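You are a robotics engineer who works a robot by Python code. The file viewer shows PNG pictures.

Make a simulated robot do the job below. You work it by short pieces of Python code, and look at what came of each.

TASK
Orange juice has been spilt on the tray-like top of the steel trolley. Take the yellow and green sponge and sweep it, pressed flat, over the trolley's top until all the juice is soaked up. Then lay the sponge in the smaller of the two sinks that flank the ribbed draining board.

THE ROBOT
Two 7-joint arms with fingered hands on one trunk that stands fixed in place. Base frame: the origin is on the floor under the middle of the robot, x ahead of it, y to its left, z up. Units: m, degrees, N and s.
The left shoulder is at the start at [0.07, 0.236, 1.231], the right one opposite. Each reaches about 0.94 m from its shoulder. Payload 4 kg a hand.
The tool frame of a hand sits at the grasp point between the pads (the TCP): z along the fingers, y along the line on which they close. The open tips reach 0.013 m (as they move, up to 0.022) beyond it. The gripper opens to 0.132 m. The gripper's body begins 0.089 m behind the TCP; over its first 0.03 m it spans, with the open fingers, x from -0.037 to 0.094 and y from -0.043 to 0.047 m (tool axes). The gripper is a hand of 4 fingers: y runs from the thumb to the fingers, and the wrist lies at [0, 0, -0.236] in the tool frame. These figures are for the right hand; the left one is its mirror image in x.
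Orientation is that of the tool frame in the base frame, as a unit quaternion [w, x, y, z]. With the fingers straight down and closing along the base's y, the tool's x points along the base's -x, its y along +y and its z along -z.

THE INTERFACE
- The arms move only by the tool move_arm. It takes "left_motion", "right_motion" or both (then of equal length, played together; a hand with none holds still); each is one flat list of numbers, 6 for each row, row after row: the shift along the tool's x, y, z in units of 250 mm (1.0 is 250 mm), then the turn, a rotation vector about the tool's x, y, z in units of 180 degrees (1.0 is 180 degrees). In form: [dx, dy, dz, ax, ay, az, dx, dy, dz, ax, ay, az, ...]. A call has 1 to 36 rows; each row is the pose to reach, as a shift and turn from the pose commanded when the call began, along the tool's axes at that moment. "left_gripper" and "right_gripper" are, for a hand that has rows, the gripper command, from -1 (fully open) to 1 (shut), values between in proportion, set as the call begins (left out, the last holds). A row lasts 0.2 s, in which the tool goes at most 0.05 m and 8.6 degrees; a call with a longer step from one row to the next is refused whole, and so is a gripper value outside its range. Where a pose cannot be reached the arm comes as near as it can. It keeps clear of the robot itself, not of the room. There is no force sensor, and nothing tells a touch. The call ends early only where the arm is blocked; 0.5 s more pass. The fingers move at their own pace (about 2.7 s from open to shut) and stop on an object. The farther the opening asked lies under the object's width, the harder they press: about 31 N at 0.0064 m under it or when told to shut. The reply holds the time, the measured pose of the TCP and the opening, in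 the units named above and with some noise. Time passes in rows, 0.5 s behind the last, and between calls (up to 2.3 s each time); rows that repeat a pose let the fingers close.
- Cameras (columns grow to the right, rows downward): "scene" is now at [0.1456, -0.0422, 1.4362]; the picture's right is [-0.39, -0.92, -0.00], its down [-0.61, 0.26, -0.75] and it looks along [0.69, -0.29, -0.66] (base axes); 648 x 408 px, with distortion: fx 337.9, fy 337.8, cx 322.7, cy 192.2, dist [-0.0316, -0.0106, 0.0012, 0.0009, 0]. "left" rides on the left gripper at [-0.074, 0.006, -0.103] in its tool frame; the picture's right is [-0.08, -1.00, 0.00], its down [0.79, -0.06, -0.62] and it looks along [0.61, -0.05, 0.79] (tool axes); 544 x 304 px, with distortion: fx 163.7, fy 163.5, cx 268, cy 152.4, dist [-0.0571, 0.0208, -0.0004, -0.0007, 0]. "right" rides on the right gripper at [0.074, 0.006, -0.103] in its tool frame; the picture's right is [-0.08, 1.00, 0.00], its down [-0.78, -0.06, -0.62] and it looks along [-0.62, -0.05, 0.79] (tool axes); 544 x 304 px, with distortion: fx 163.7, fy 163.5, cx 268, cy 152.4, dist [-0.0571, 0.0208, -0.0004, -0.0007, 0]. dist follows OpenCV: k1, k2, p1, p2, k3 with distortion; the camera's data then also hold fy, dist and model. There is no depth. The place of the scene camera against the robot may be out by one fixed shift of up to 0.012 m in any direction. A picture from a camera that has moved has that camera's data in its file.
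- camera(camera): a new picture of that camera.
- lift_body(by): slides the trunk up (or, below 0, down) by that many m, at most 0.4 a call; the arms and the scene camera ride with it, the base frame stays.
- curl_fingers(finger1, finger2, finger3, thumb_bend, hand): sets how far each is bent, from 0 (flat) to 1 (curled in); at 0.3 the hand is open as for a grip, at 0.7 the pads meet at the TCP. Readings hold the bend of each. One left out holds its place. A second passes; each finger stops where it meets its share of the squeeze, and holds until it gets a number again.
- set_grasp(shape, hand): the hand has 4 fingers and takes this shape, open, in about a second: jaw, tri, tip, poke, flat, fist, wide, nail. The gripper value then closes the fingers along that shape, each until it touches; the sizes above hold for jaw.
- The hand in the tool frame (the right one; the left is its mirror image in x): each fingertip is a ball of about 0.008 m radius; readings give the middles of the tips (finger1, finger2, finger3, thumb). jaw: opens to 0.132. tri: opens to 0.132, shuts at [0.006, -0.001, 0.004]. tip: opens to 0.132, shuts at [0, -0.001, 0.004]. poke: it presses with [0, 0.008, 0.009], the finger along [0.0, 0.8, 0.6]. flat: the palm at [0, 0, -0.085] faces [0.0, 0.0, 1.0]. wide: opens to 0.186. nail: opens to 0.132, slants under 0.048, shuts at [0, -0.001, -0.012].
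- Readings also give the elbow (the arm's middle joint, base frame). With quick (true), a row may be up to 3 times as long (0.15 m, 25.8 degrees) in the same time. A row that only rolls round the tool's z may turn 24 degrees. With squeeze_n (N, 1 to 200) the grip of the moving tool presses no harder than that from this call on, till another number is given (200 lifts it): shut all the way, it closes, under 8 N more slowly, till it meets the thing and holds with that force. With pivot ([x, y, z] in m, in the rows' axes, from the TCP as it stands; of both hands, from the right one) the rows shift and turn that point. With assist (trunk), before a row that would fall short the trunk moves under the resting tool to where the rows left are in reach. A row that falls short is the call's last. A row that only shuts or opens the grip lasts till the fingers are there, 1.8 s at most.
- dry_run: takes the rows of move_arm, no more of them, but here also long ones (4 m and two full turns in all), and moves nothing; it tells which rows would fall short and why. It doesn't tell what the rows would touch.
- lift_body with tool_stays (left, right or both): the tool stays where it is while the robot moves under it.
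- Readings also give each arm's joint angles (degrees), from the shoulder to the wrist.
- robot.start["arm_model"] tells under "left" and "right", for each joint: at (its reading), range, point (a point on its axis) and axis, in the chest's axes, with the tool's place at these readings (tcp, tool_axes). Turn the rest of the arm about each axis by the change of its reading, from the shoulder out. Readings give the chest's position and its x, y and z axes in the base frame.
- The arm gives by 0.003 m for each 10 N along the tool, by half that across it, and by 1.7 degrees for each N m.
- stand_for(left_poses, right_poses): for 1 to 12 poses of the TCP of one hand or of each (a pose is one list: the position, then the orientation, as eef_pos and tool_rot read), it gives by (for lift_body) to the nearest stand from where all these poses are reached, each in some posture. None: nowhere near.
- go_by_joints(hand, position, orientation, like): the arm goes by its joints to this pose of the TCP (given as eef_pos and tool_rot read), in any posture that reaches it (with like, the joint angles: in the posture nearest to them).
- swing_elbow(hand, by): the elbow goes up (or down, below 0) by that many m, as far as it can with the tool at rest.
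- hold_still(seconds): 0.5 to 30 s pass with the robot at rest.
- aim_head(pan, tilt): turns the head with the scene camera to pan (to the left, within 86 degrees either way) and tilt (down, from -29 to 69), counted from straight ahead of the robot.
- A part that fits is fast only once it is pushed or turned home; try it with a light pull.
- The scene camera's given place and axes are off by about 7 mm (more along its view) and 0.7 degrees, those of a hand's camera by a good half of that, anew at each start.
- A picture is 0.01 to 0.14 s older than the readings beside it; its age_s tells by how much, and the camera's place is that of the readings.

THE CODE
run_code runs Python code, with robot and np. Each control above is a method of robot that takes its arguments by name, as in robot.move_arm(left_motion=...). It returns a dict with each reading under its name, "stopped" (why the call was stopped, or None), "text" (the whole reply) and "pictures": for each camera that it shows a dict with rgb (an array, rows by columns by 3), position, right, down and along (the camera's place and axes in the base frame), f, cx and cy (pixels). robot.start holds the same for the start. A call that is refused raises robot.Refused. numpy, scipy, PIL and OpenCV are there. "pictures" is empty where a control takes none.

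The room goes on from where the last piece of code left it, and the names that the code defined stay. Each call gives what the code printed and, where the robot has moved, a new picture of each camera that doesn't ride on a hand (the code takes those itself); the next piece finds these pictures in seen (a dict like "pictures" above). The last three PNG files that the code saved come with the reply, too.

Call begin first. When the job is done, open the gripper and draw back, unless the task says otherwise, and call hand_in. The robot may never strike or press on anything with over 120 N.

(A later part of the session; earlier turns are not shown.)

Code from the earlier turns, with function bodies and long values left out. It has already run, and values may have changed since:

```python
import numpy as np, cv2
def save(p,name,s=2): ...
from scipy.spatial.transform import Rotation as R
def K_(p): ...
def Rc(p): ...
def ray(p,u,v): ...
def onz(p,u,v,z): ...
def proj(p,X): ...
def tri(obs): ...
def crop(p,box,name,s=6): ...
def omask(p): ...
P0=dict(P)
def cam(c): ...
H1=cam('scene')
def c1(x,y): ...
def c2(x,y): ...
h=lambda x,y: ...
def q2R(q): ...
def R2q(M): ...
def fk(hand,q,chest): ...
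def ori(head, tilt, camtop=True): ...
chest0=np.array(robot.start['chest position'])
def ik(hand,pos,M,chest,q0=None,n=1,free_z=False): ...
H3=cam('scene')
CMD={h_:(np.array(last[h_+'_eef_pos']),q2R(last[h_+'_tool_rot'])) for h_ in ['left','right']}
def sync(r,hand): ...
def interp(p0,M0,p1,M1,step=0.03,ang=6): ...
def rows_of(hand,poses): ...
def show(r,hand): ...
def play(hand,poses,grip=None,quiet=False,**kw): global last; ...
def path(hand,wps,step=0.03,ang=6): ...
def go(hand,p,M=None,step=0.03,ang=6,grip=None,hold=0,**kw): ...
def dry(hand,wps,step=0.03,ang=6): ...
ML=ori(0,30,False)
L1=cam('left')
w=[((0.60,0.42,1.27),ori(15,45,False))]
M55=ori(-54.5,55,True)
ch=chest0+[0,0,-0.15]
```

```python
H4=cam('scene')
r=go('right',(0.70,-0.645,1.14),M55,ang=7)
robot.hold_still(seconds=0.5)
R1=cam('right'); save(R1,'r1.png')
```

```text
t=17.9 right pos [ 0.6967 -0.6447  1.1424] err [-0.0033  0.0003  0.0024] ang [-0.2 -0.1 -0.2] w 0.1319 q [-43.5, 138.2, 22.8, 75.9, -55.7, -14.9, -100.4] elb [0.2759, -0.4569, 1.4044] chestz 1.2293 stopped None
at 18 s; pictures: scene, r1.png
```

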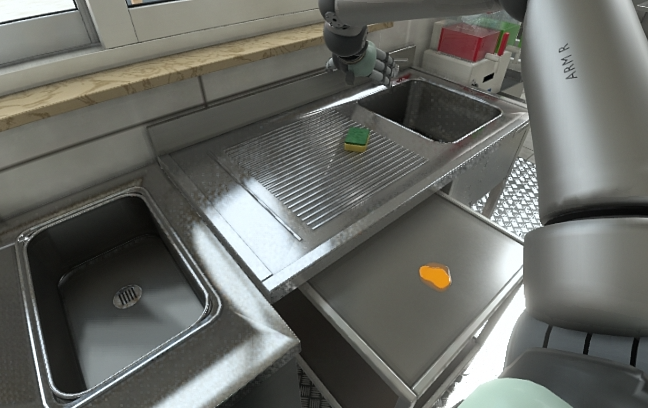

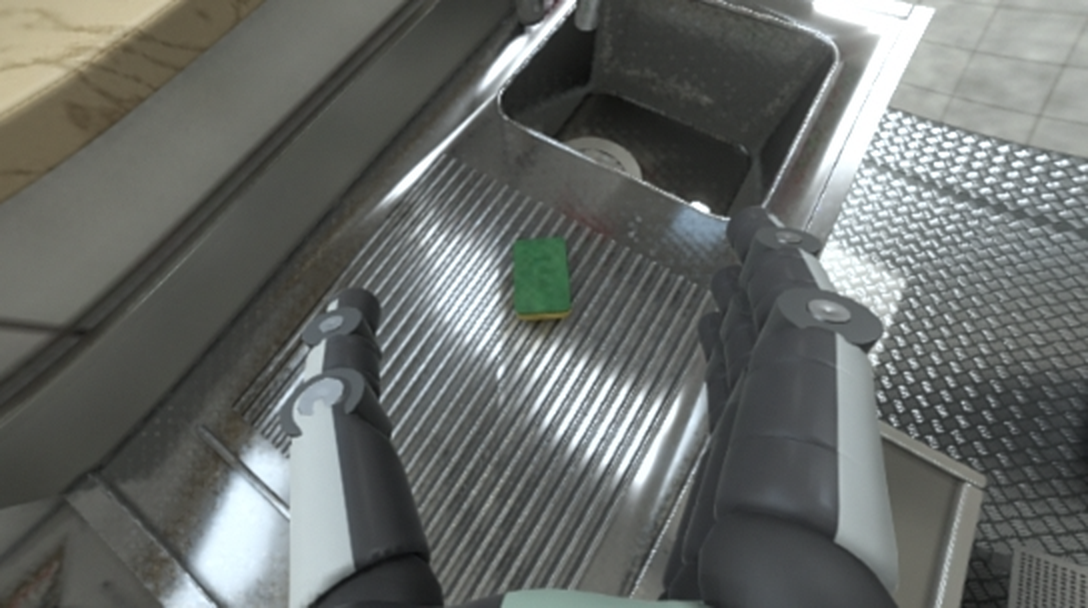

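```python
for q in [(492,100),(742,228),(845,42)]: print('right sink rim',onz(R1,*h(*q),0.865))
def gmask(p):
    hs=cv2.cvtColor(p['rgb'],cv2.COLOR_RGB2HSV)
    return (hs[...,0]>50)&(hs[...,0]<82)&(hs[...,1]>85)&(hs[...,2]>40)
def blob(m,near=None):
    n,l,st,ce=cv2.connectedComponentsWithStats(m.astype(np.uint8))
    if n<2: return None
    c=[i for i in range(1,n) if st[i,4]>30]
    i=max(c,key=lambda i:st[i,4]) if near is None else min(c,key=lambda i:np.linalg.norm(ce[i]-near))
    return l==i
def rect(p,z,guess):
    m=blob(gmask(p),proj(p,guess)[0]); vs,us=np.nonzero(m)
    X=np.array([onz(p,u,v,z)[:2] for u,v in zip(us,vs)])
    (cx,cy),(a,b),an=cv2.minAreaRect((X*1000).astype(np.float32))
    if a<b: a,b,an=b,a,an+90
    return np.array([cx,cy]).round(1),round(a,1),round(b,1),round((an+90)%180-90,1)
g=(0.76,-0.73,0.9)
for z in [0.89,0.9,0.91]:
    print(z)
    for n,p in [('R1',R1),('R0',P0['right']),('H4',H4),('H3',H3),('H1',H1),('P0',P0['scene'])]: print('  ',n,rect(p,z,g))
r=robot.lift_body(by=-0.13); print(r['text']); last=r
sync(r,'right');sync(r,'left')
robot.hold_still(seconds=0.5)
R2=cam('right'); save(R2,'r2.png')
```

```text
right sink rim [ 1.0058 -0.9565  0.865 ]
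right sink rim [ 0.5799 -0.9374  0.865 ]
right sink rim [ 0.5708 -1.3421  0.865 ]
0.89
   R1 (array([ 766.2, -732.7]), 95.4, 65.9, -55.1)
   R0 (array([ 787.5, -736.1]), 94.6, 63.4, -55.6)
   H4 (array([ 775. , -746.5]), 94.4, 62.6, -55.2)
   H3 (array([ 778.8, -749.1]), 98.9, 63.0, -53.8)
   H1 (array([ 773.7, -745.5]), 95.4, 63.1, -55.3)
   P0 (array([ 776.3, -748.1]), 95.5, 62.4, -54.2)
0.9
   R1 (array([ 763.6, -729.5]), 92.8, 64.1, -55.1)
   R0 (array([ 772.9, -730.8]), 91.8, 61.5, -55.6)
   H4 (array([ 763.3, -734.1]), 92.7, 61.4, -55.2)
   H3 (array([ 766.9, -735.1]), 97.0, 61.8, -53.8)
   H1 (array([ 761.8, -733.4]), 93.7, 62.0, -55.3)
   P0 (array([ 764.8, -735.2]), 93.7, 61.3, -54.2)
0.91
   R1 (array([ 760.9, -726.2]), 90.2, 62.3, -55.1)
   R0 (array([ 758.2, -725.5]), 88.9, 59.6, -55.6)
   H4 (array([ 751.5, -721.7]), 91.0, 60.3, -55.2)
   H3 (array([ 755.1, -721.2]), 95.2, 60.7, -53.8)
   H1 (array([ 750. , -721.4]), 92.0, 60.8, -55.3)
   P0 (array([ 753.2, -722.3]), 92.0, 60.2, -54.2)
t: 20.6
left_eef_pos: [0.5976, 0.4221, 1.1424]
left_tool_rot: [0.38, -0.119, 0.916, 0.048]
left_grip_width: 0.1318
left_shape: jaw
left_bend: [0.3, 0.3, 0.3, 0.3]
left_fingertips: [[-0.0229, 0.074, 0.0048], [0.0001, 0.0741, 0.005], [0.023, 0.0737, 0.0047], [-0.0005, -0.0758, 0.0039]]
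left_joint angles: [158.1, 59.5, -127.4, 106.9, -78.0, -0.8, -125.1]
left_elbow: [0.1632, 0.5214, 1.2758]
right_eef_pos: [0.6985, -0.6448, 1.0129]
right_tool_rot: [0.213, 0.788, -0.407, 0.411]
right_grip_width: 0.1319
right_shape: jaw
right_bend: [0.3, 0.3, 0.3, 0.3]
right_fingertips: [[0.0227, 0.0735, 0.0054], [0.0002, 0.0737, 0.0057], [-0.0234, 0.0747, 0.0044], [0.0005, -0.0748, 0.0038]]
right_joint angles: [-43.8, 137.8, 23.6, 75.7, -56.1, -15.3, -100.9]
right_elbow: [0.2759, -0.4586, 1.2752]
trunk travel left (down, up): [-0.58, 0.36]
chest position: [0.0033, -0.0003, 1.1002]
chest axes: [[1.0, 0.0, -0.0029], [0.0, 1.0, 0.0001], [0.0029, -0.0001, 1.0]]
head pan, tilt: [-39.9, 39.9]
at 21 s; pictures: scene, r2.png
```

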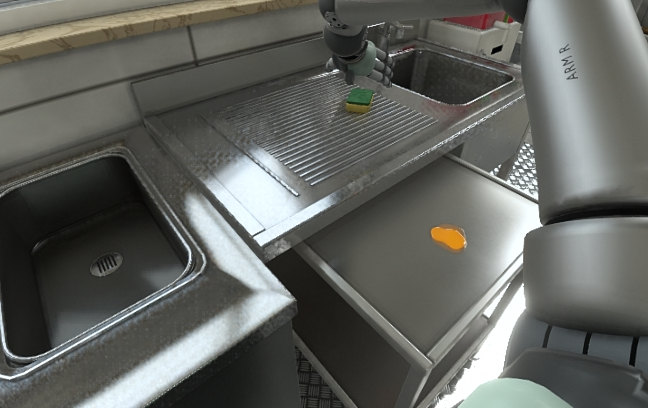

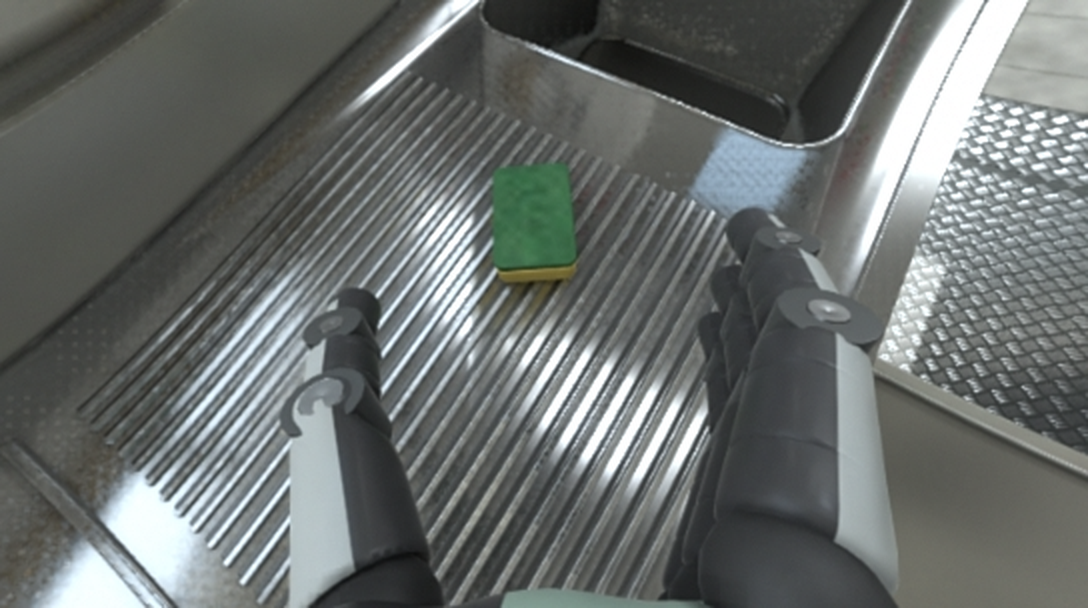

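```python
H5=cam('scene')
for z in [0.895,0.9,0.905,0.91]:
    print(z,[rect(p,z,g) for p in (R2,R1,P0['right'],H5)])
crop(R2,(235,72,300,150),'c1.png',12)
crop(H5,(335,78,385,122),'c2.png',18)
for sh in ['tri','tip']:
    r=robot.set_grasp(shape=sh,hand='right'); print(sh,r['right_fingertips'],r['right_bend'],r['right_grip_width'])
```

```text
0.895 [(array([ 766.3, -731.4]), 96.3, 65.1, -54.3), (array([ 764.9, -731.1]), 94.1, 65.0, -55.1), (array([ 780.2, -733.5]), 93.2, 62.5, -55.6), (array([ 770.3, -740.4]), 97.0, 62.6, -55.5)]
0.9 [(array([ 764.3, -728.9]), 94.3, 63.7, -54.3), (array([ 763.6, -729.5]), 92.8, 64.1, -55.1), (array([ 772.9, -730.8]), 91.8, 61.5, -55.6), (array([ 762.6, -732.2]), 95.8, 61.9, -55.5)]
0.905 [(array([ 762.2, -726.4]), 92.2, 62.3, -54.3), (array([ 762.3, -727.9]), 91.5, 63.2, -55.1), (array([ 765.5, -728.2]), 90.3, 60.6, -55.6), (array([ 754.8, -724. ]), 94.7, 61.1, -55.5)]
0.91 [(array([ 760.1, -724. ]), 90.2, 60.9, -54.3), (array([ 760.9, -726.2]), 90.2, 62.3, -55.1), (array([ 758.2, -725.5]), 88.9, 59.6, -55.6), (array([ 747.1, -715.9]), 93.5, 60.3, -55.5)]
tri [[0.0227, 0.0735, 0.0054], [0.0002, 0.0737, 0.0057], [-0.0221, 0.0998, -0.0103], [0.0003, -0.076, 0.0038]] [0.3, 0.3, 0.04, 0.29] 0.132
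tip [[0.0237, 0.1003, -0.0106], [0.0002, 0.0737, 0.0057], [-0.0228, 0.1033, -0.0117], [0.0001, -0.0759, 0.0034]] [0.04, 0.3, 0.0, 0.3] 0.132
at 23 s; pictures: scene, c1.png, c2.png
```

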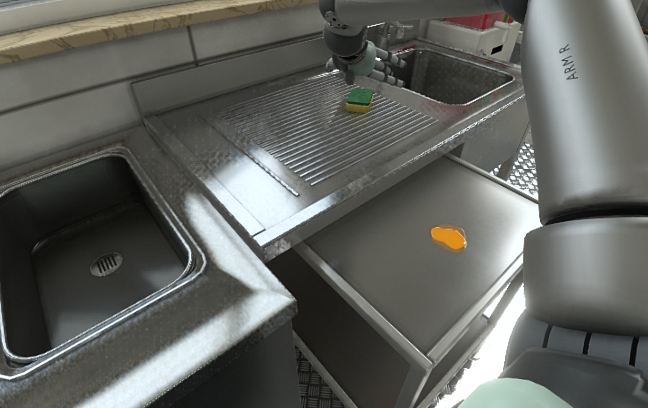

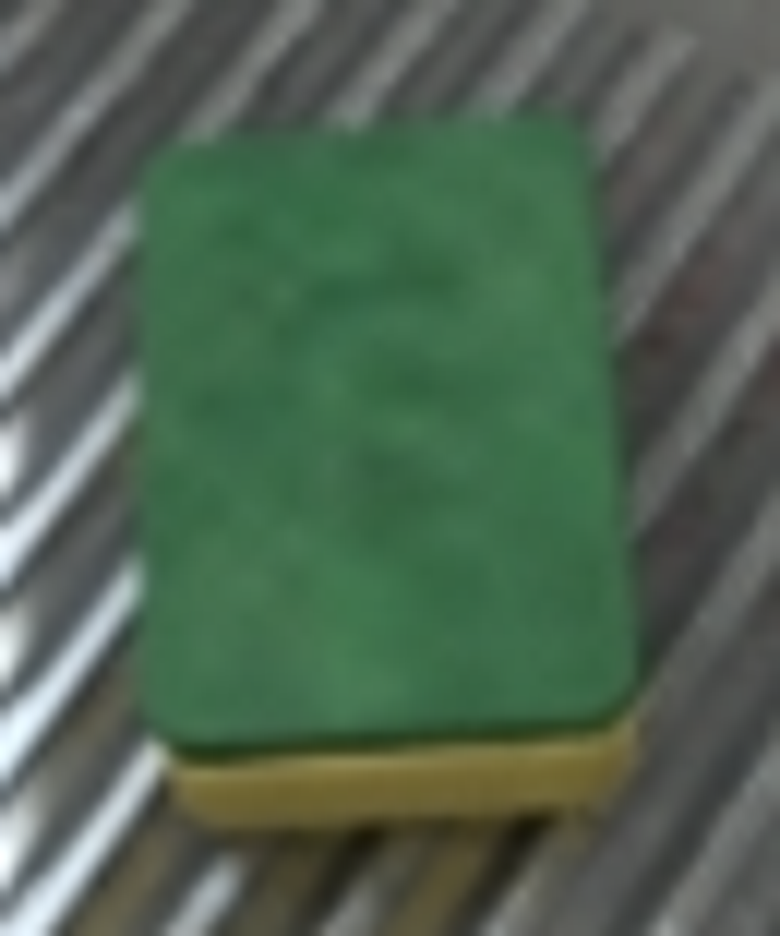

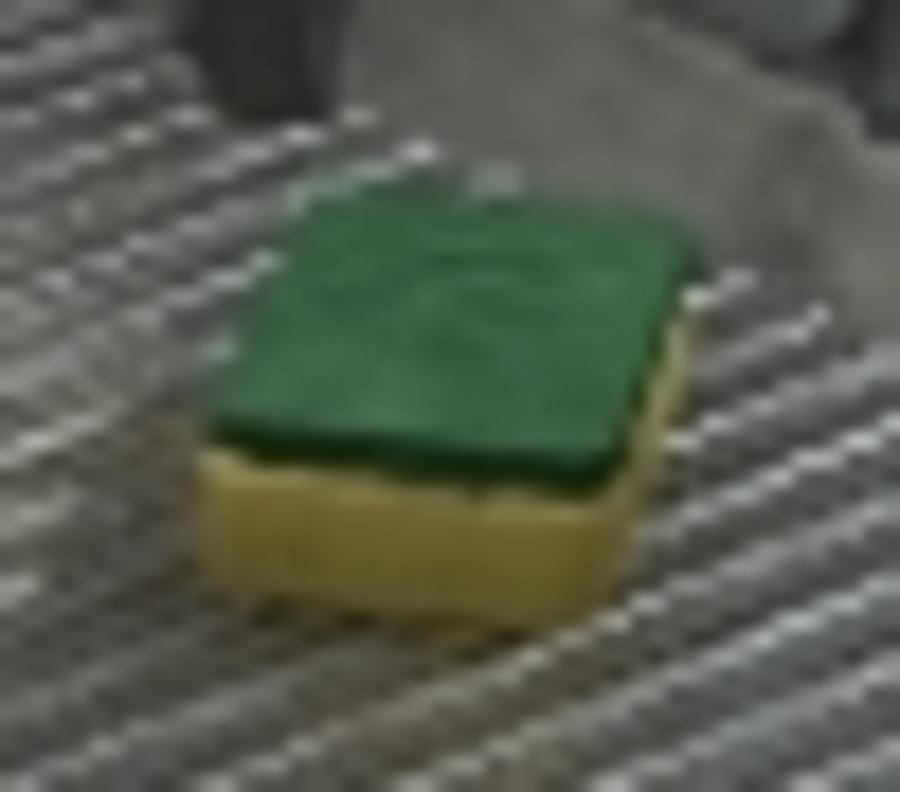

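```python
hd=np.array([np.cos(np.radians(-54.6)),np.sin(np.radians(-54.6)),0])
def zline(p,u,v,xy):
    zs=np.linspace(0.7,1.0,601); pr=proj(p,[[xy[0],xy[1],z] for z in zs]); i=np.argmin(np.abs(pr[:,1]-v)); return zs[i],pr[i]
ne=np.array([0.7615,-0.7255,0])-hd*0.0455
print(zline(H5,0,78+430/18-.5,ne),zline(H5,0,78+615/18-.5,ne))
print(zline(R2,0,72+733/12-.5,ne),zline(R2,0,72+822/12-.5,ne))
MG=ori(-54.6,55,True)
dry('right',[((0.758,-0.7205,0.95),MG),((0.758,-0.7205,0.895),MG)],step=0.02)
```

```text
(np.float64(0.9065), array([355.585 , 101.3201])) (np.float64(0.8755), array([354.8806, 111.6988]))
(np.float64(0.908), array([267.411 , 132.5636])) (np.float64(0.8775), array([268.6398, 140.0171]))
9 right hand would fall short: row 8, 9 (row 8: joint 1, 2 at its end (1 is at the shoulder); short by 0.009 m and 0.0 degrees; another posture of the arm reaches the last pose; with assist the robot looks for a place from which the rows are in reach)
right fingertips at the last pose, as now bent (base frame): [[0.679, -0.783, 0.919], [0.7, -0.767, 0.891], [0.661, -0.761, 0.882], [0.821, -0.679, 0.892]]
at 23 s; pictures: scene
```

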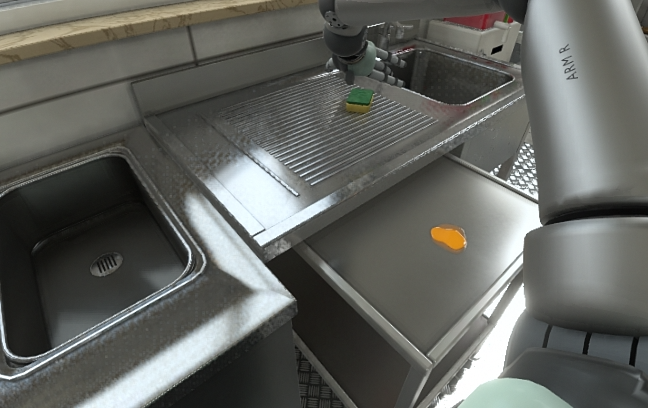

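```python
G=np.array([0.755,-0.7165,0.902])
r=go('right',(G[0],G[1],1.01),MG,step=0.02)
r=robot.lift_body(by=-0.06); last=r; 
CMD['right']=(CMD['right'][0]+[0,0,-0.06],CMD['right'][1]); CMD['left']=(CMD['left'][0]+[0,0,-0.06],CMD['left'][1]); show(r,'right')
r=robot.hold_still(seconds=0.5); show(r,'right')
R3=cam('right'); save(R3,'r3.png')
for z in [0.9,0.905,0.91]: print(z,rect(R3,z,g))
dry('right',[(G,MG)],step=0.01)
```

```text
t=24.4 right pos [ 0.756  -0.716   1.0094] err [ 0.001   0.0005 -0.0006] ang [-0.   0.1  0.1] w 0.1319 q [-59.2, 143.7, 22.7, 45.5, -45.8, -0.1, -110.4] elb [0.3314, -0.4304, 1.2209] chestz 1.0992 stopped None
t=25.7 right pos [ 0.754  -0.7171  0.9493] err [-0.001  -0.0006 -0.0007] ang [-0.1 -0.2 -0. ] w 0.1319 q [-59.3, 143.2, 24.0, 45.5, -46.3, -0.9, -111.2] elb [0.3295, -0.4323, 1.1614] chestz 1.0412 stopped None
t=26.2 right pos [ 0.7549 -0.7169  0.9503] err [-0.0001 -0.0004  0.0003] ang [-0.  -0.1 -0. ] w 0.1319 q [-59.4, 143.2, 24.0, 45.5, -46.3, -0.9, -111.2] elb [0.3295, -0.4323, 1.1614] chestz 1.0412 stopped None
0.9 (array([ 763.8, -728.6]), 94.9, 64.4, -54.5)
0.905 (array([ 762.6, -727.3]), 92.0, 62.5, -54.5)
0.91 (array([ 761.5, -726. ]), 89.2, 60.6, -54.5)
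5 every row is in reach
right fingertips at the last pose, as now bent (base frame): [[0.673, -0.779, 0.927], [0.697, -0.763, 0.899], [0.658, -0.757, 0.89], [0.819, -0.675, 0.9]]
at 26 s; pictures: scene, r3.png
```

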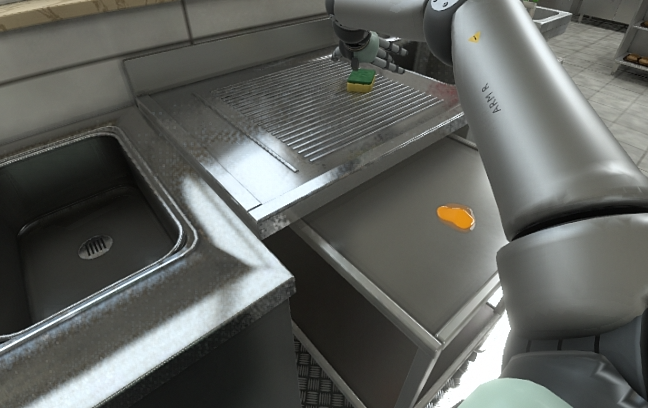

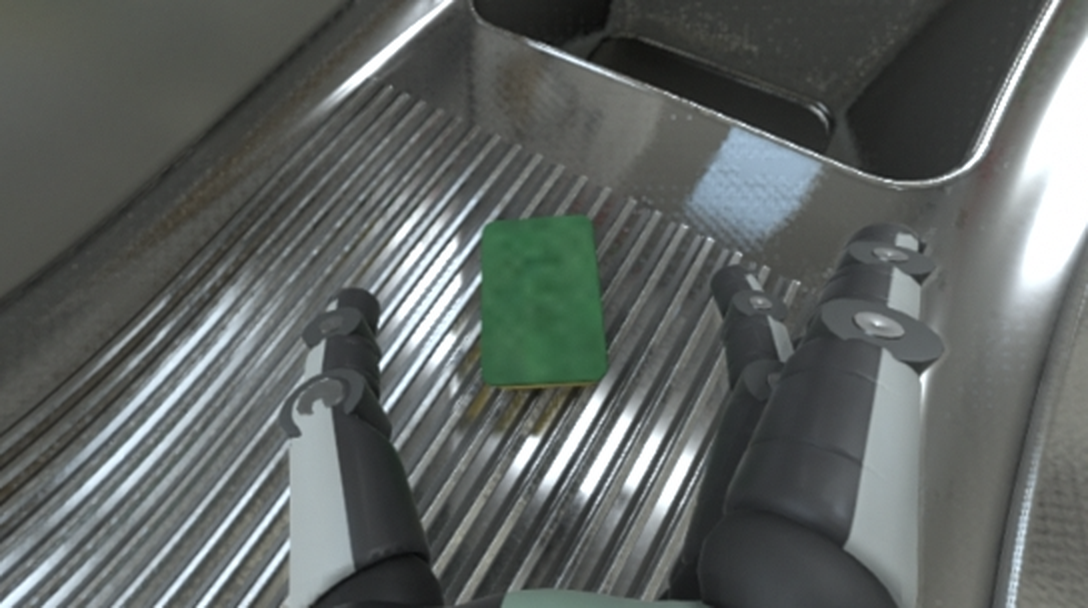

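```python
G=np.array([0.7555,-0.7175,0.902])
r=go('right',G+[0,0,0.015],MG,step=0.01,hold=1)
r=go('right',G+[0,0,0.006],MG,step=0.004,hold=1)
r=go('right',G,MG,step=0.003,hold=1)
R4=cam('right'); save(R4,'r4.png')
H6=cam('scene'); crop(H6,(320,45,420,115),'c2.png',10)
print(rect(R4,0.908,g))
```

```text
t=27.6 right pos [ 0.7558 -0.7185  0.9165] err [ 0.0003 -0.001  -0.0005] ang [-0.  -0.1 -0. ] w 0.1319 q [-62.0, 142.5, 23.7, 46.7, -44.0, -2.8, -109.1] elb [0.3334, -0.4395, 1.1479] chestz 1.0412 stopped None
t=28.5 right pos [ 0.7563 -0.7172  0.908 ] err [0.0008 0.0003 0.    ] ang [-0.  -0.1 -0. ] w 0.1319 q [-62.8, 142.4, 23.7, 47.0, -43.4, -3.3, -108.5] elb [0.3351, -0.436, 1.1448] chestz 1.0411 stopped None
t=29.4 right pos [ 0.7552 -0.7186  0.9015] err [-0.0003 -0.0011 -0.0005] ang [-0.  -0.1 -0. ] w 0.1319 q [-63.3, 142.3, 23.6, 47.3, -43.0, -3.7, -108.0] elb [0.3346, -0.4364, 1.1411] chestz 1.0412 stopped None
(array([ 762.1, -725. ]), 88.9, 61.5, -54.4)
at 29 s; pictures: scene, r4.png, c2.png
```

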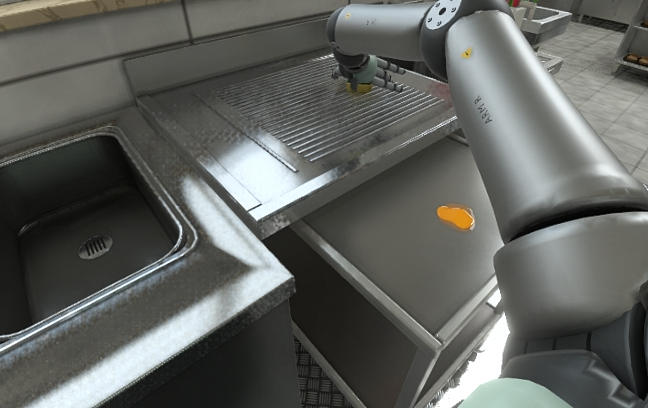

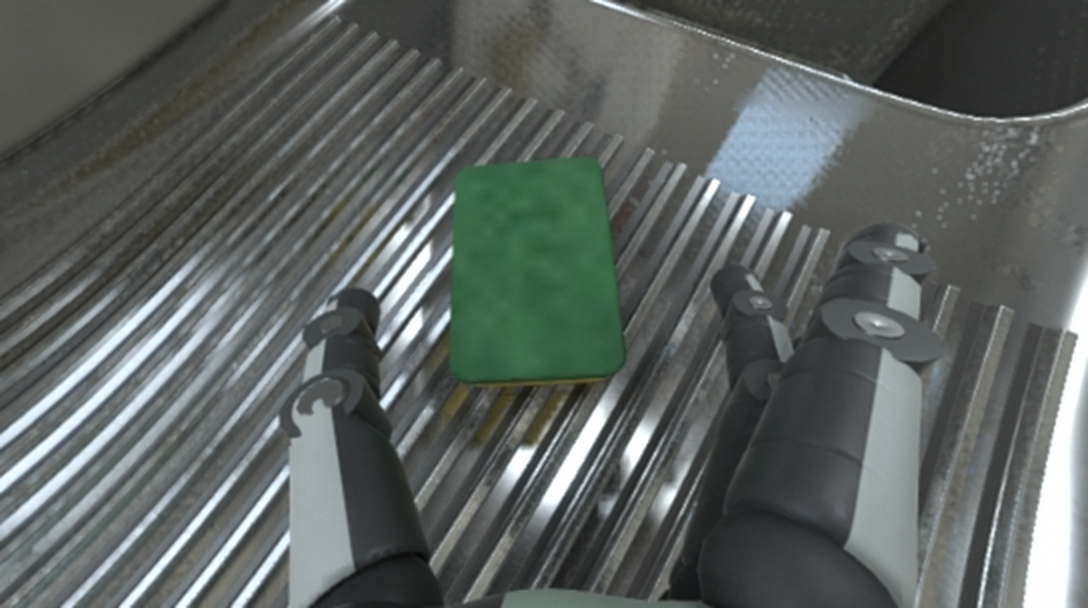

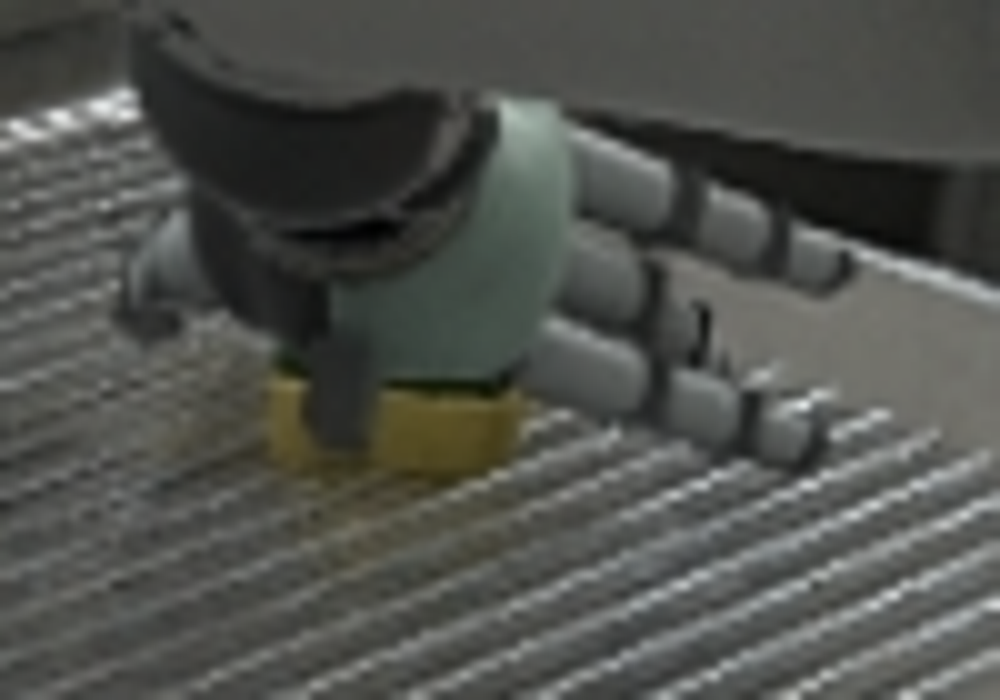

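```python
r=go('right',G-[0,0,0.001],MG,hold=3)
r=go('right',G-[0,0,0.001],MG,grip=1,hold=9,squeeze_n=12)
print(r['right_fingertips'],r['right_bend'])
R5=cam('right'); save(R5,'r5.png')
H6=cam('scene'); crop(H6,(320,45,420,115),'c2.png',10)
```

```text
t=30.2 right pos [ 0.756  -0.7181  0.9023] err [ 0.0005 -0.0006  0.0013] ang [-0.1 -0.1 -0.1] w 0.1319 q [-63.5, 142.4, 23.6, 47.0, -42.9, -3.6, -108.0] elb [0.3345, -0.4368, 1.1401] chestz 1.0412 stopped None
t=35.5 right pos [ 0.7565 -0.718   0.9024] err [ 0.001  -0.0005  0.0014] ang [-0.1 -0.1  0.1] w 0.0297 q [-63.5, 142.4, 23.6, 46.9, -42.8, -3.6, -108.0] elb [0.3336, -0.4368, 1.1445] chestz 1.0412 stopped None
[[0.0231, 0.0893, -0.002], [-0.0003, 0.0115, 0.0034], [-0.0229, 0.0908, -0.0022], [0.0009, -0.0277, 0.0018]] [0.15, 0.69, 0.15, 0.58]
at 36 s; pictures: scene, r5.png, c2.png
```

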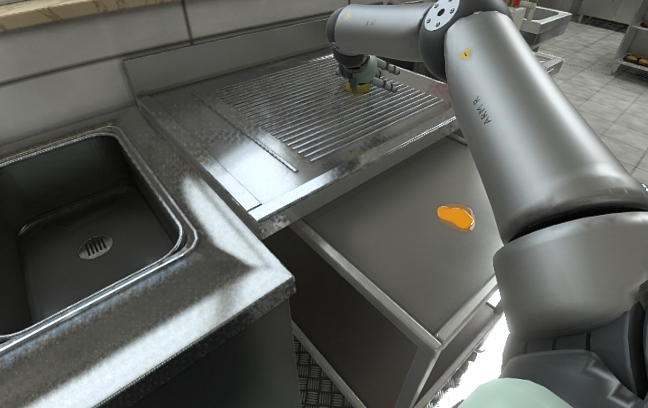

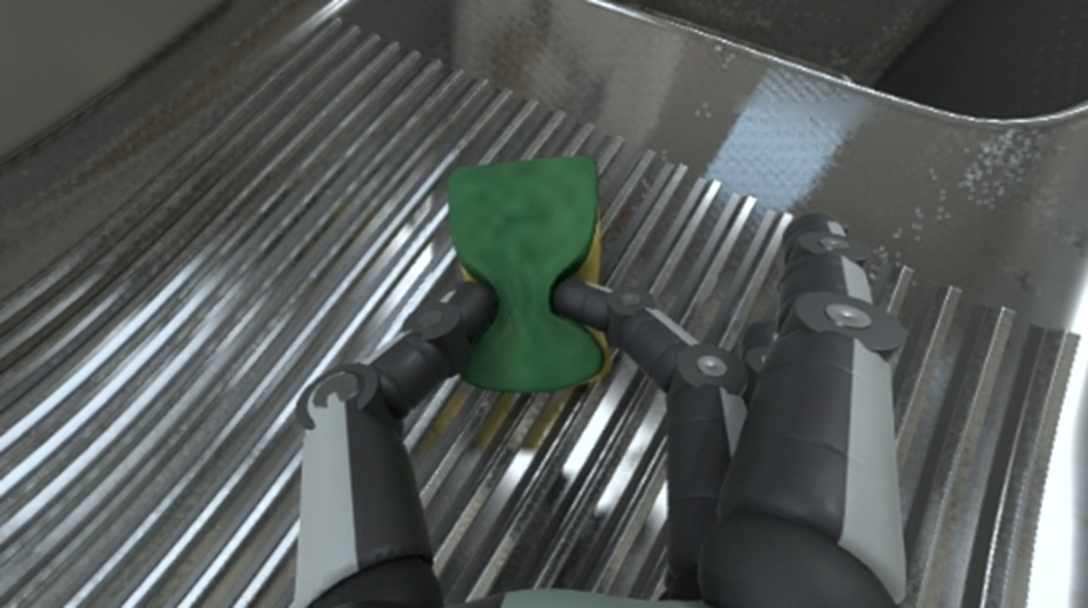

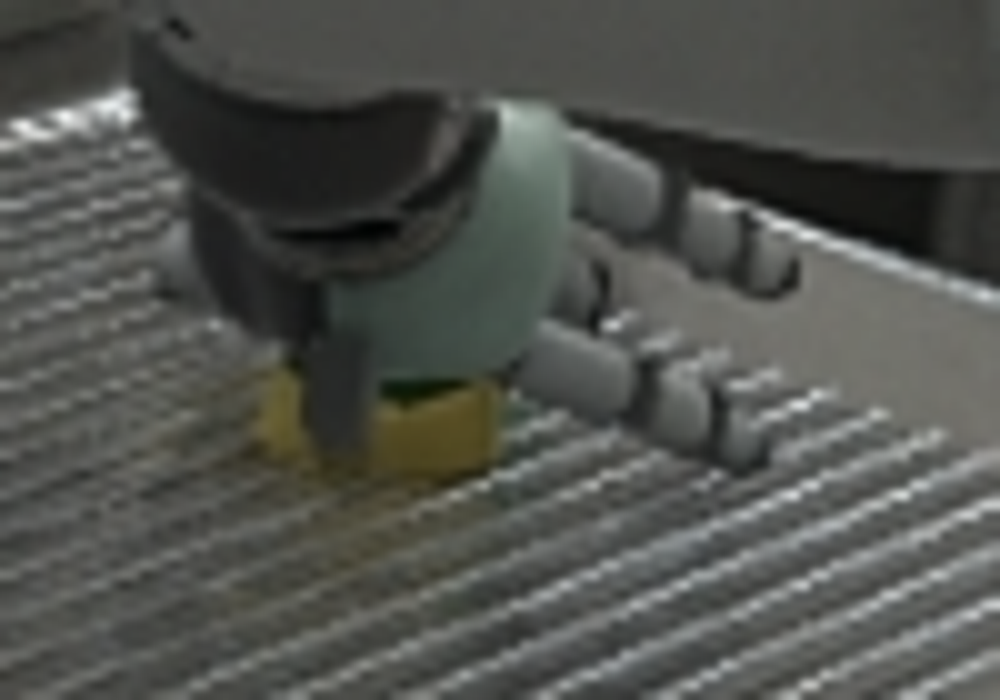

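```python
r=go('right',G+[0,0,0.03],MG,step=0.006,hold=1)
print(r['right_fingertips'],r['right_bend'])
R5=cam('right'); save(R5,'r5.png')
H6=cam('scene'); crop(H6,(320,45,420,115),'c2.png',10)
```

```text
t=37.4 right pos [ 0.7563 -0.7164  0.932 ] err [0.0008 0.0011 0.    ] ang [-0.  -0.1 -0. ] w 0.0084 q [-60.8, 143.3, 22.7, 46.1, -44.5, -1.2, -109.2] elb [0.3321, -0.4379, 1.1571] chestz 1.0412 stopped None
[[0.0228, 0.0971, -0.0068], [0.0009, 0.0043, 0.0041], [-0.0229, 0.0967, -0.0067], [-0.0003, -0.0169, 0.0038]] [0.08, 0.72, 0.07, 0.65]
at 38 s; pictures: scene, r5.png, c2.png
```

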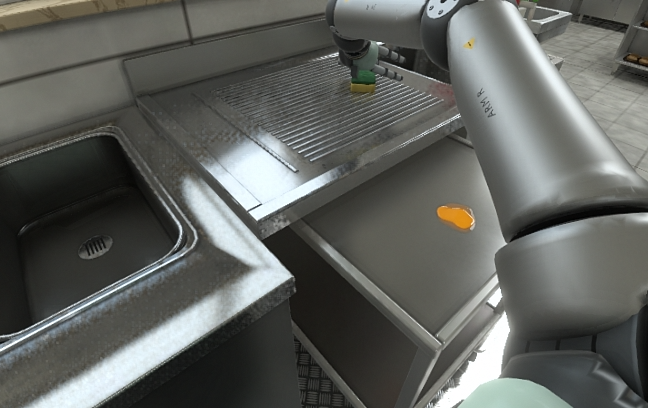

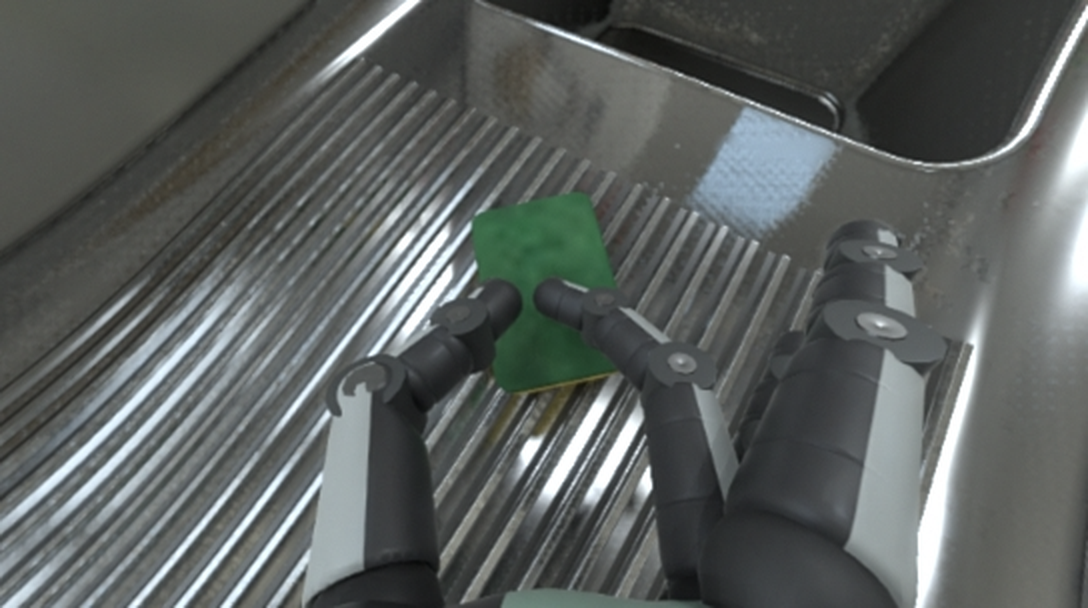

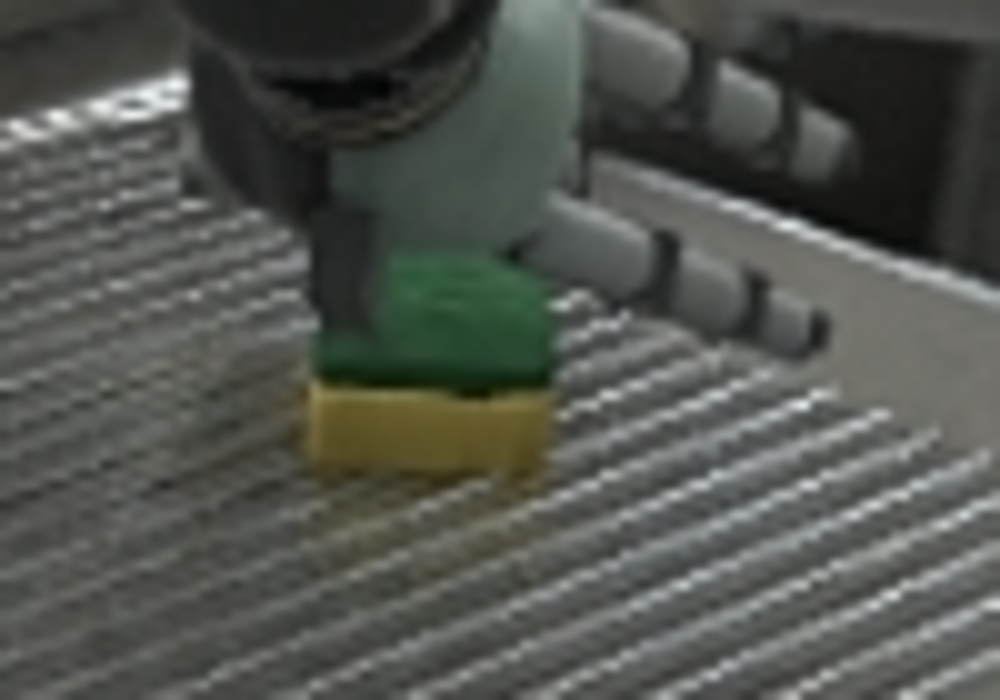

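```python
r=go('right',G+[0,0,0.05],MG,step=0.01,grip=-1,hold=1)
for b in [0.5,0.45,0.4]:
    r=robot.curl_fingers(finger1=0,finger2=b,finger3=0,thumb_bend=b,hand='right'); print(b,r['right_fingertips'],r['right_bend'],r['right_grip_width'])
r=robot.hold_still(seconds=0.5); show(r,'right')
R6=cam('right'); save(R6,'r6.png')
for z in [0.9,0.906]: print(z,rect(R6,z,g))
```

```text
t=38.6 right pos [ 0.756  -0.7169  0.9518] err [ 0.0005  0.0006 -0.0002] ang [-0.  -0.1 -0. ] w 0.058 q [-59.2, 143.9, 22.1, 45.2, -45.5, 0.4, -110.1] elb [0.3307, -0.432, 1.1611] chestz 1.0411 stopped None
0.5 [[0.0236, 0.1043, -0.0131], [-0.0002, 0.0411, 0.0051], [-0.0227, 0.1026, -0.0132], [0.0001, -0.0432, 0.0035]] [0.0, 0.5, 0.01, 0.48] 0.1347
0.45 [[0.0236, 0.1043, -0.0131], [0.0006, 0.049, 0.0053], [-0.0227, 0.1026, -0.0132], [0.0003, -0.051, 0.0041]] [0.0, 0.45, 0.0, 0.46] 0.142
0.4 [[0.0236, 0.1043, -0.0131], [-0.0002, 0.057, 0.0059], [-0.0227, 0.1026, -0.0132], [0.0003, -0.059, 0.0046]] [0.0, 0.4, 0.0, 0.4] 0.1495
t=42.3 right pos [ 0.7559 -0.7169  0.9518] err [ 0.0004  0.0006 -0.0002] ang [-0.  -0.1 -0. ] w 0.1495 q [-59.2, 143.9, 22.1, 45.2, -45.5, 0.4, -110.1] elb [0.3307, -0.432, 1.1611] chestz 1.0412 stopped None
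0.9 (array([ 761.1, -731.4]), 95.5, 64.7, -45.7)
0.906 (array([ 759.9, -729.8]), 92.1, 62.4, -45.7)
at 42 s; pictures: scene, r6.png
```

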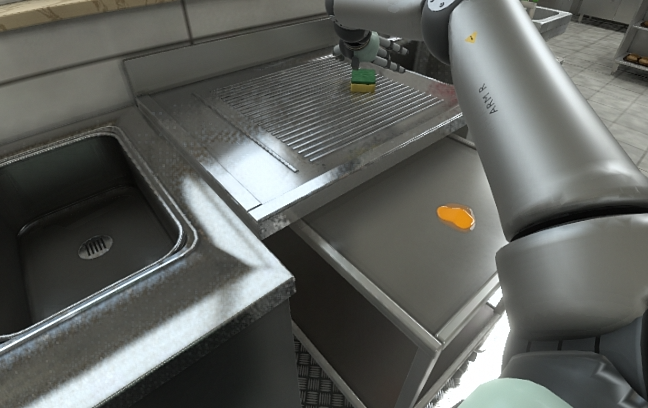

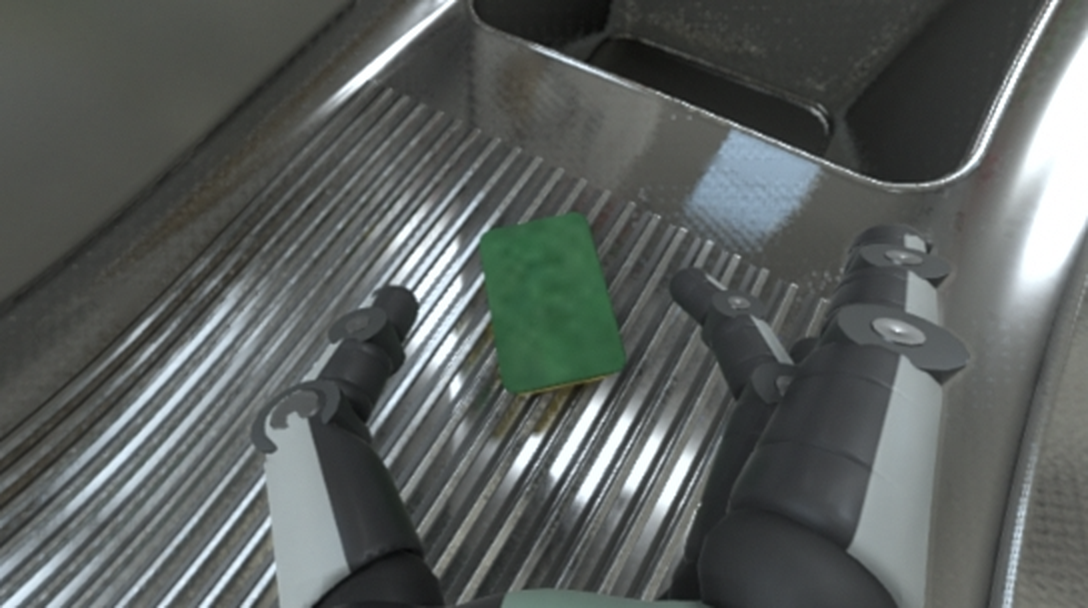

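```python
hdg=-45.7; hd=np.array([np.cos(np.radians(hdg)),np.sin(np.radians(hdg)),0])
M2=R.from_rotvec(hd*np.radians(-3)).as_matrix()@ori(hdg,53,True)
print(M2[:,1])
G2=np.array([0.760,-0.730,0.8925])-hd*0.005
robot.curl_fingers(finger1=0,finger2=0.45,finger3=0,thumb_bend=0.45,hand='right')
dry('right',[(G2+[0,0,0.05],M2),(G2,M2)],step=0.01,ang=3)
```

```text
[-0.7147 -0.6975  0.0523]
9 every row is in reach
right fingertips at the last pose, as now bent (base frame): [[0.686, -0.8, 0.924], [0.724, -0.763, 0.892], [0.666, -0.781, 0.887], [0.795, -0.693, 0.887]]
at 43 s; pictures: scene
```

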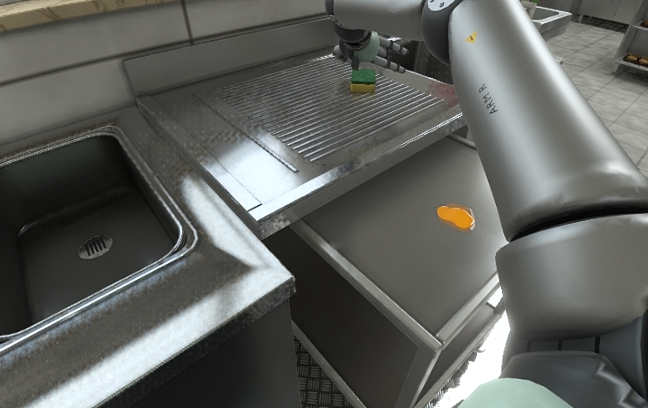

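```python
r=go('right',G2+[0,0,0.05],M2,step=0.01,ang=3)
r=go('right',G2+[0,0,0.012],M2,step=0.01,hold=1)
r=go('right',G2+[0,0,0.004],M2,step=0.003,hold=1); print(r['right_fingertips'],r['right_bend'])
r=go('right',G2,M2,step=0.002,hold=1); print(r['right_fingertips'],r['right_bend'])
R7=cam('right'); save(R7,'r7.png')
H6=cam('scene'); crop(H6,(320,45,420,115),'c2.png',10)
print(rect(R7,0.906,g))
```

```text
t=44.5 right pos [ 0.7572 -0.7253  0.942 ] err [ 0.0007  0.0011 -0.0005] ang [ 0.3 -0.1  0.1] w 0.1428 q [-57.4, 140.7, 19.6, 46.8, -38.5, 4.6, -118.6] elb [0.3172, -0.4476, 1.1646] chestz 1.0411 stopped None
t=45.9 right pos [ 0.7557 -0.7252  0.9037] err [-0.0008  0.0012 -0.0008] ang [ 0.2 -0.3  0.1] w 0.1428 q [-60.9, 139.0, 22.0, 48.4, -36.8, 0.7, -118.1] elb [0.3159, -0.4541, 1.1482] chestz 1.0415 stopped None
t=47.3 right pos [ 0.7563 -0.7261  0.8953] err [-0.0002  0.0003 -0.0012] ang [ 0.2 -0.3  0.1] w 0.1428 q [-61.6, 138.9, 22.0, 48.5, -36.3, 0.2, -117.6] elb [0.3221, -0.4556, 1.1464] chestz 1.0415 stopped None
[[0.0236, 0.1043, -0.0131], [0.0001, 0.0487, 0.0052], [-0.0227, 0.1026, -0.0132], [-0.0001, -0.0512, 0.0044]] [0.0, 0.45, 0.0, 0.45]
t=48.0 right pos [ 0.7558 -0.7256  0.8921] err [-0.0007  0.0008 -0.0004] ang [ 0.2 -0.3  0.1] w 0.1428 q [-61.8, 138.8, 22.0, 48.8, -36.1, -0.1, -117.4] elb [0.3214, -0.454, 1.1446] chestz 1.0415 stopped None
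[[0.0236, 0.1043, -0.0131], [0.0001, 0.0487, 0.0052], [-0.0227, 0.1026, -0.0132], [-0.0001, -0.0512, 0.0044]] [0.0, 0.45, 0.0, 0.45]
(array([ 760.3, -729.9]), 90.1, 61.9, -46.1)
at 48 s; pictures: scene, r7.png, c2.png
```

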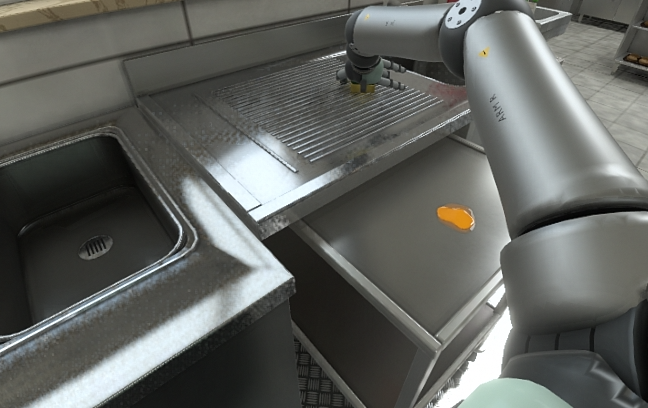

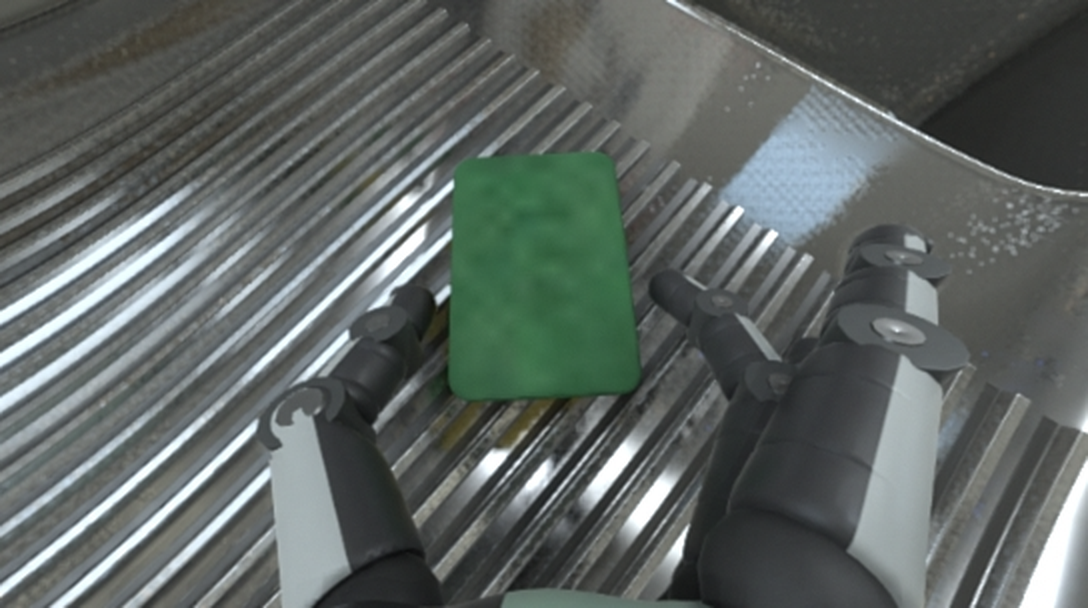

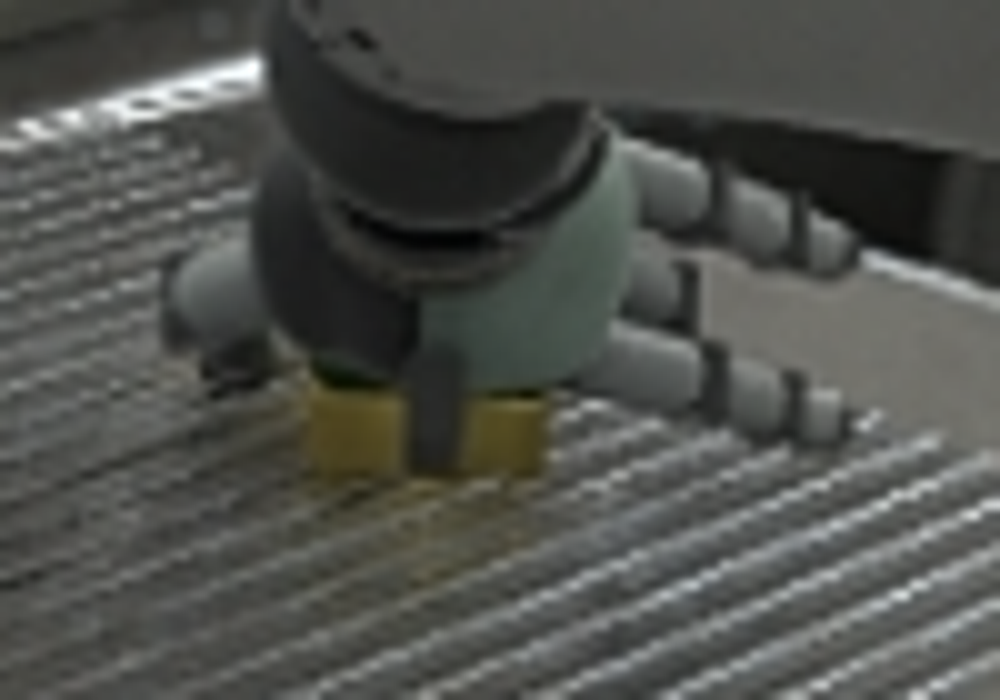

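```python
for b in [0.53,0.59]:
    r=robot.curl_fingers(finger2=b,thumb_bend=b,hand='right'); print(b,r['right_fingertips'],r['right_bend'])
R7=cam('right'); save(R7,'r7.png')
r=go('right',G2+[0,0,0.025],M2,step=0.005,hold=1);print(r['right_fingertips'],r['right_bend'])
R8=cam('right'); save(R8,'r8.png')
H6=cam('scene'); crop(H6,(320,45,420,115),'c2.png',10)
```

```text
0.53 [[0.0236, 0.1043, -0.0131], [0.0006, 0.039, 0.0059], [-0.0227, 0.1026, -0.0132], [0.0002, -0.0385, 0.0043]] [0.0, 0.51, 0.0, 0.52]
0.59 [[0.0236, 0.1043, -0.0131], [-0.0001, 0.0351, 0.0056], [-0.0227, 0.1026, -0.0132], [-0.0008, -0.0327, 0.004]] [0.0, 0.54, 0.0, 0.58]
t=51.1 right pos [ 0.7572 -0.7255  0.918 ] err [0.0007 0.0009 0.0005] ang [ 0.4 -0.  -0. ] w 0.1234 q [-59.6, 139.6, 21.2, 48.0, -37.4, 1.9, -118.2] elb [0.3194, -0.4515, 1.1566] chestz 1.0416 stopped None
[[0.0236, 0.1043, -0.0131], [0.0001, 0.0339, 0.0057], [-0.0227, 0.1026, -0.0132], [-0.0008, -0.0327, 0.004]] [0.0, 0.54, 0.0, 0.58]
at 51 s; pictures: scene, r7.png, r8.png, c2.png
```

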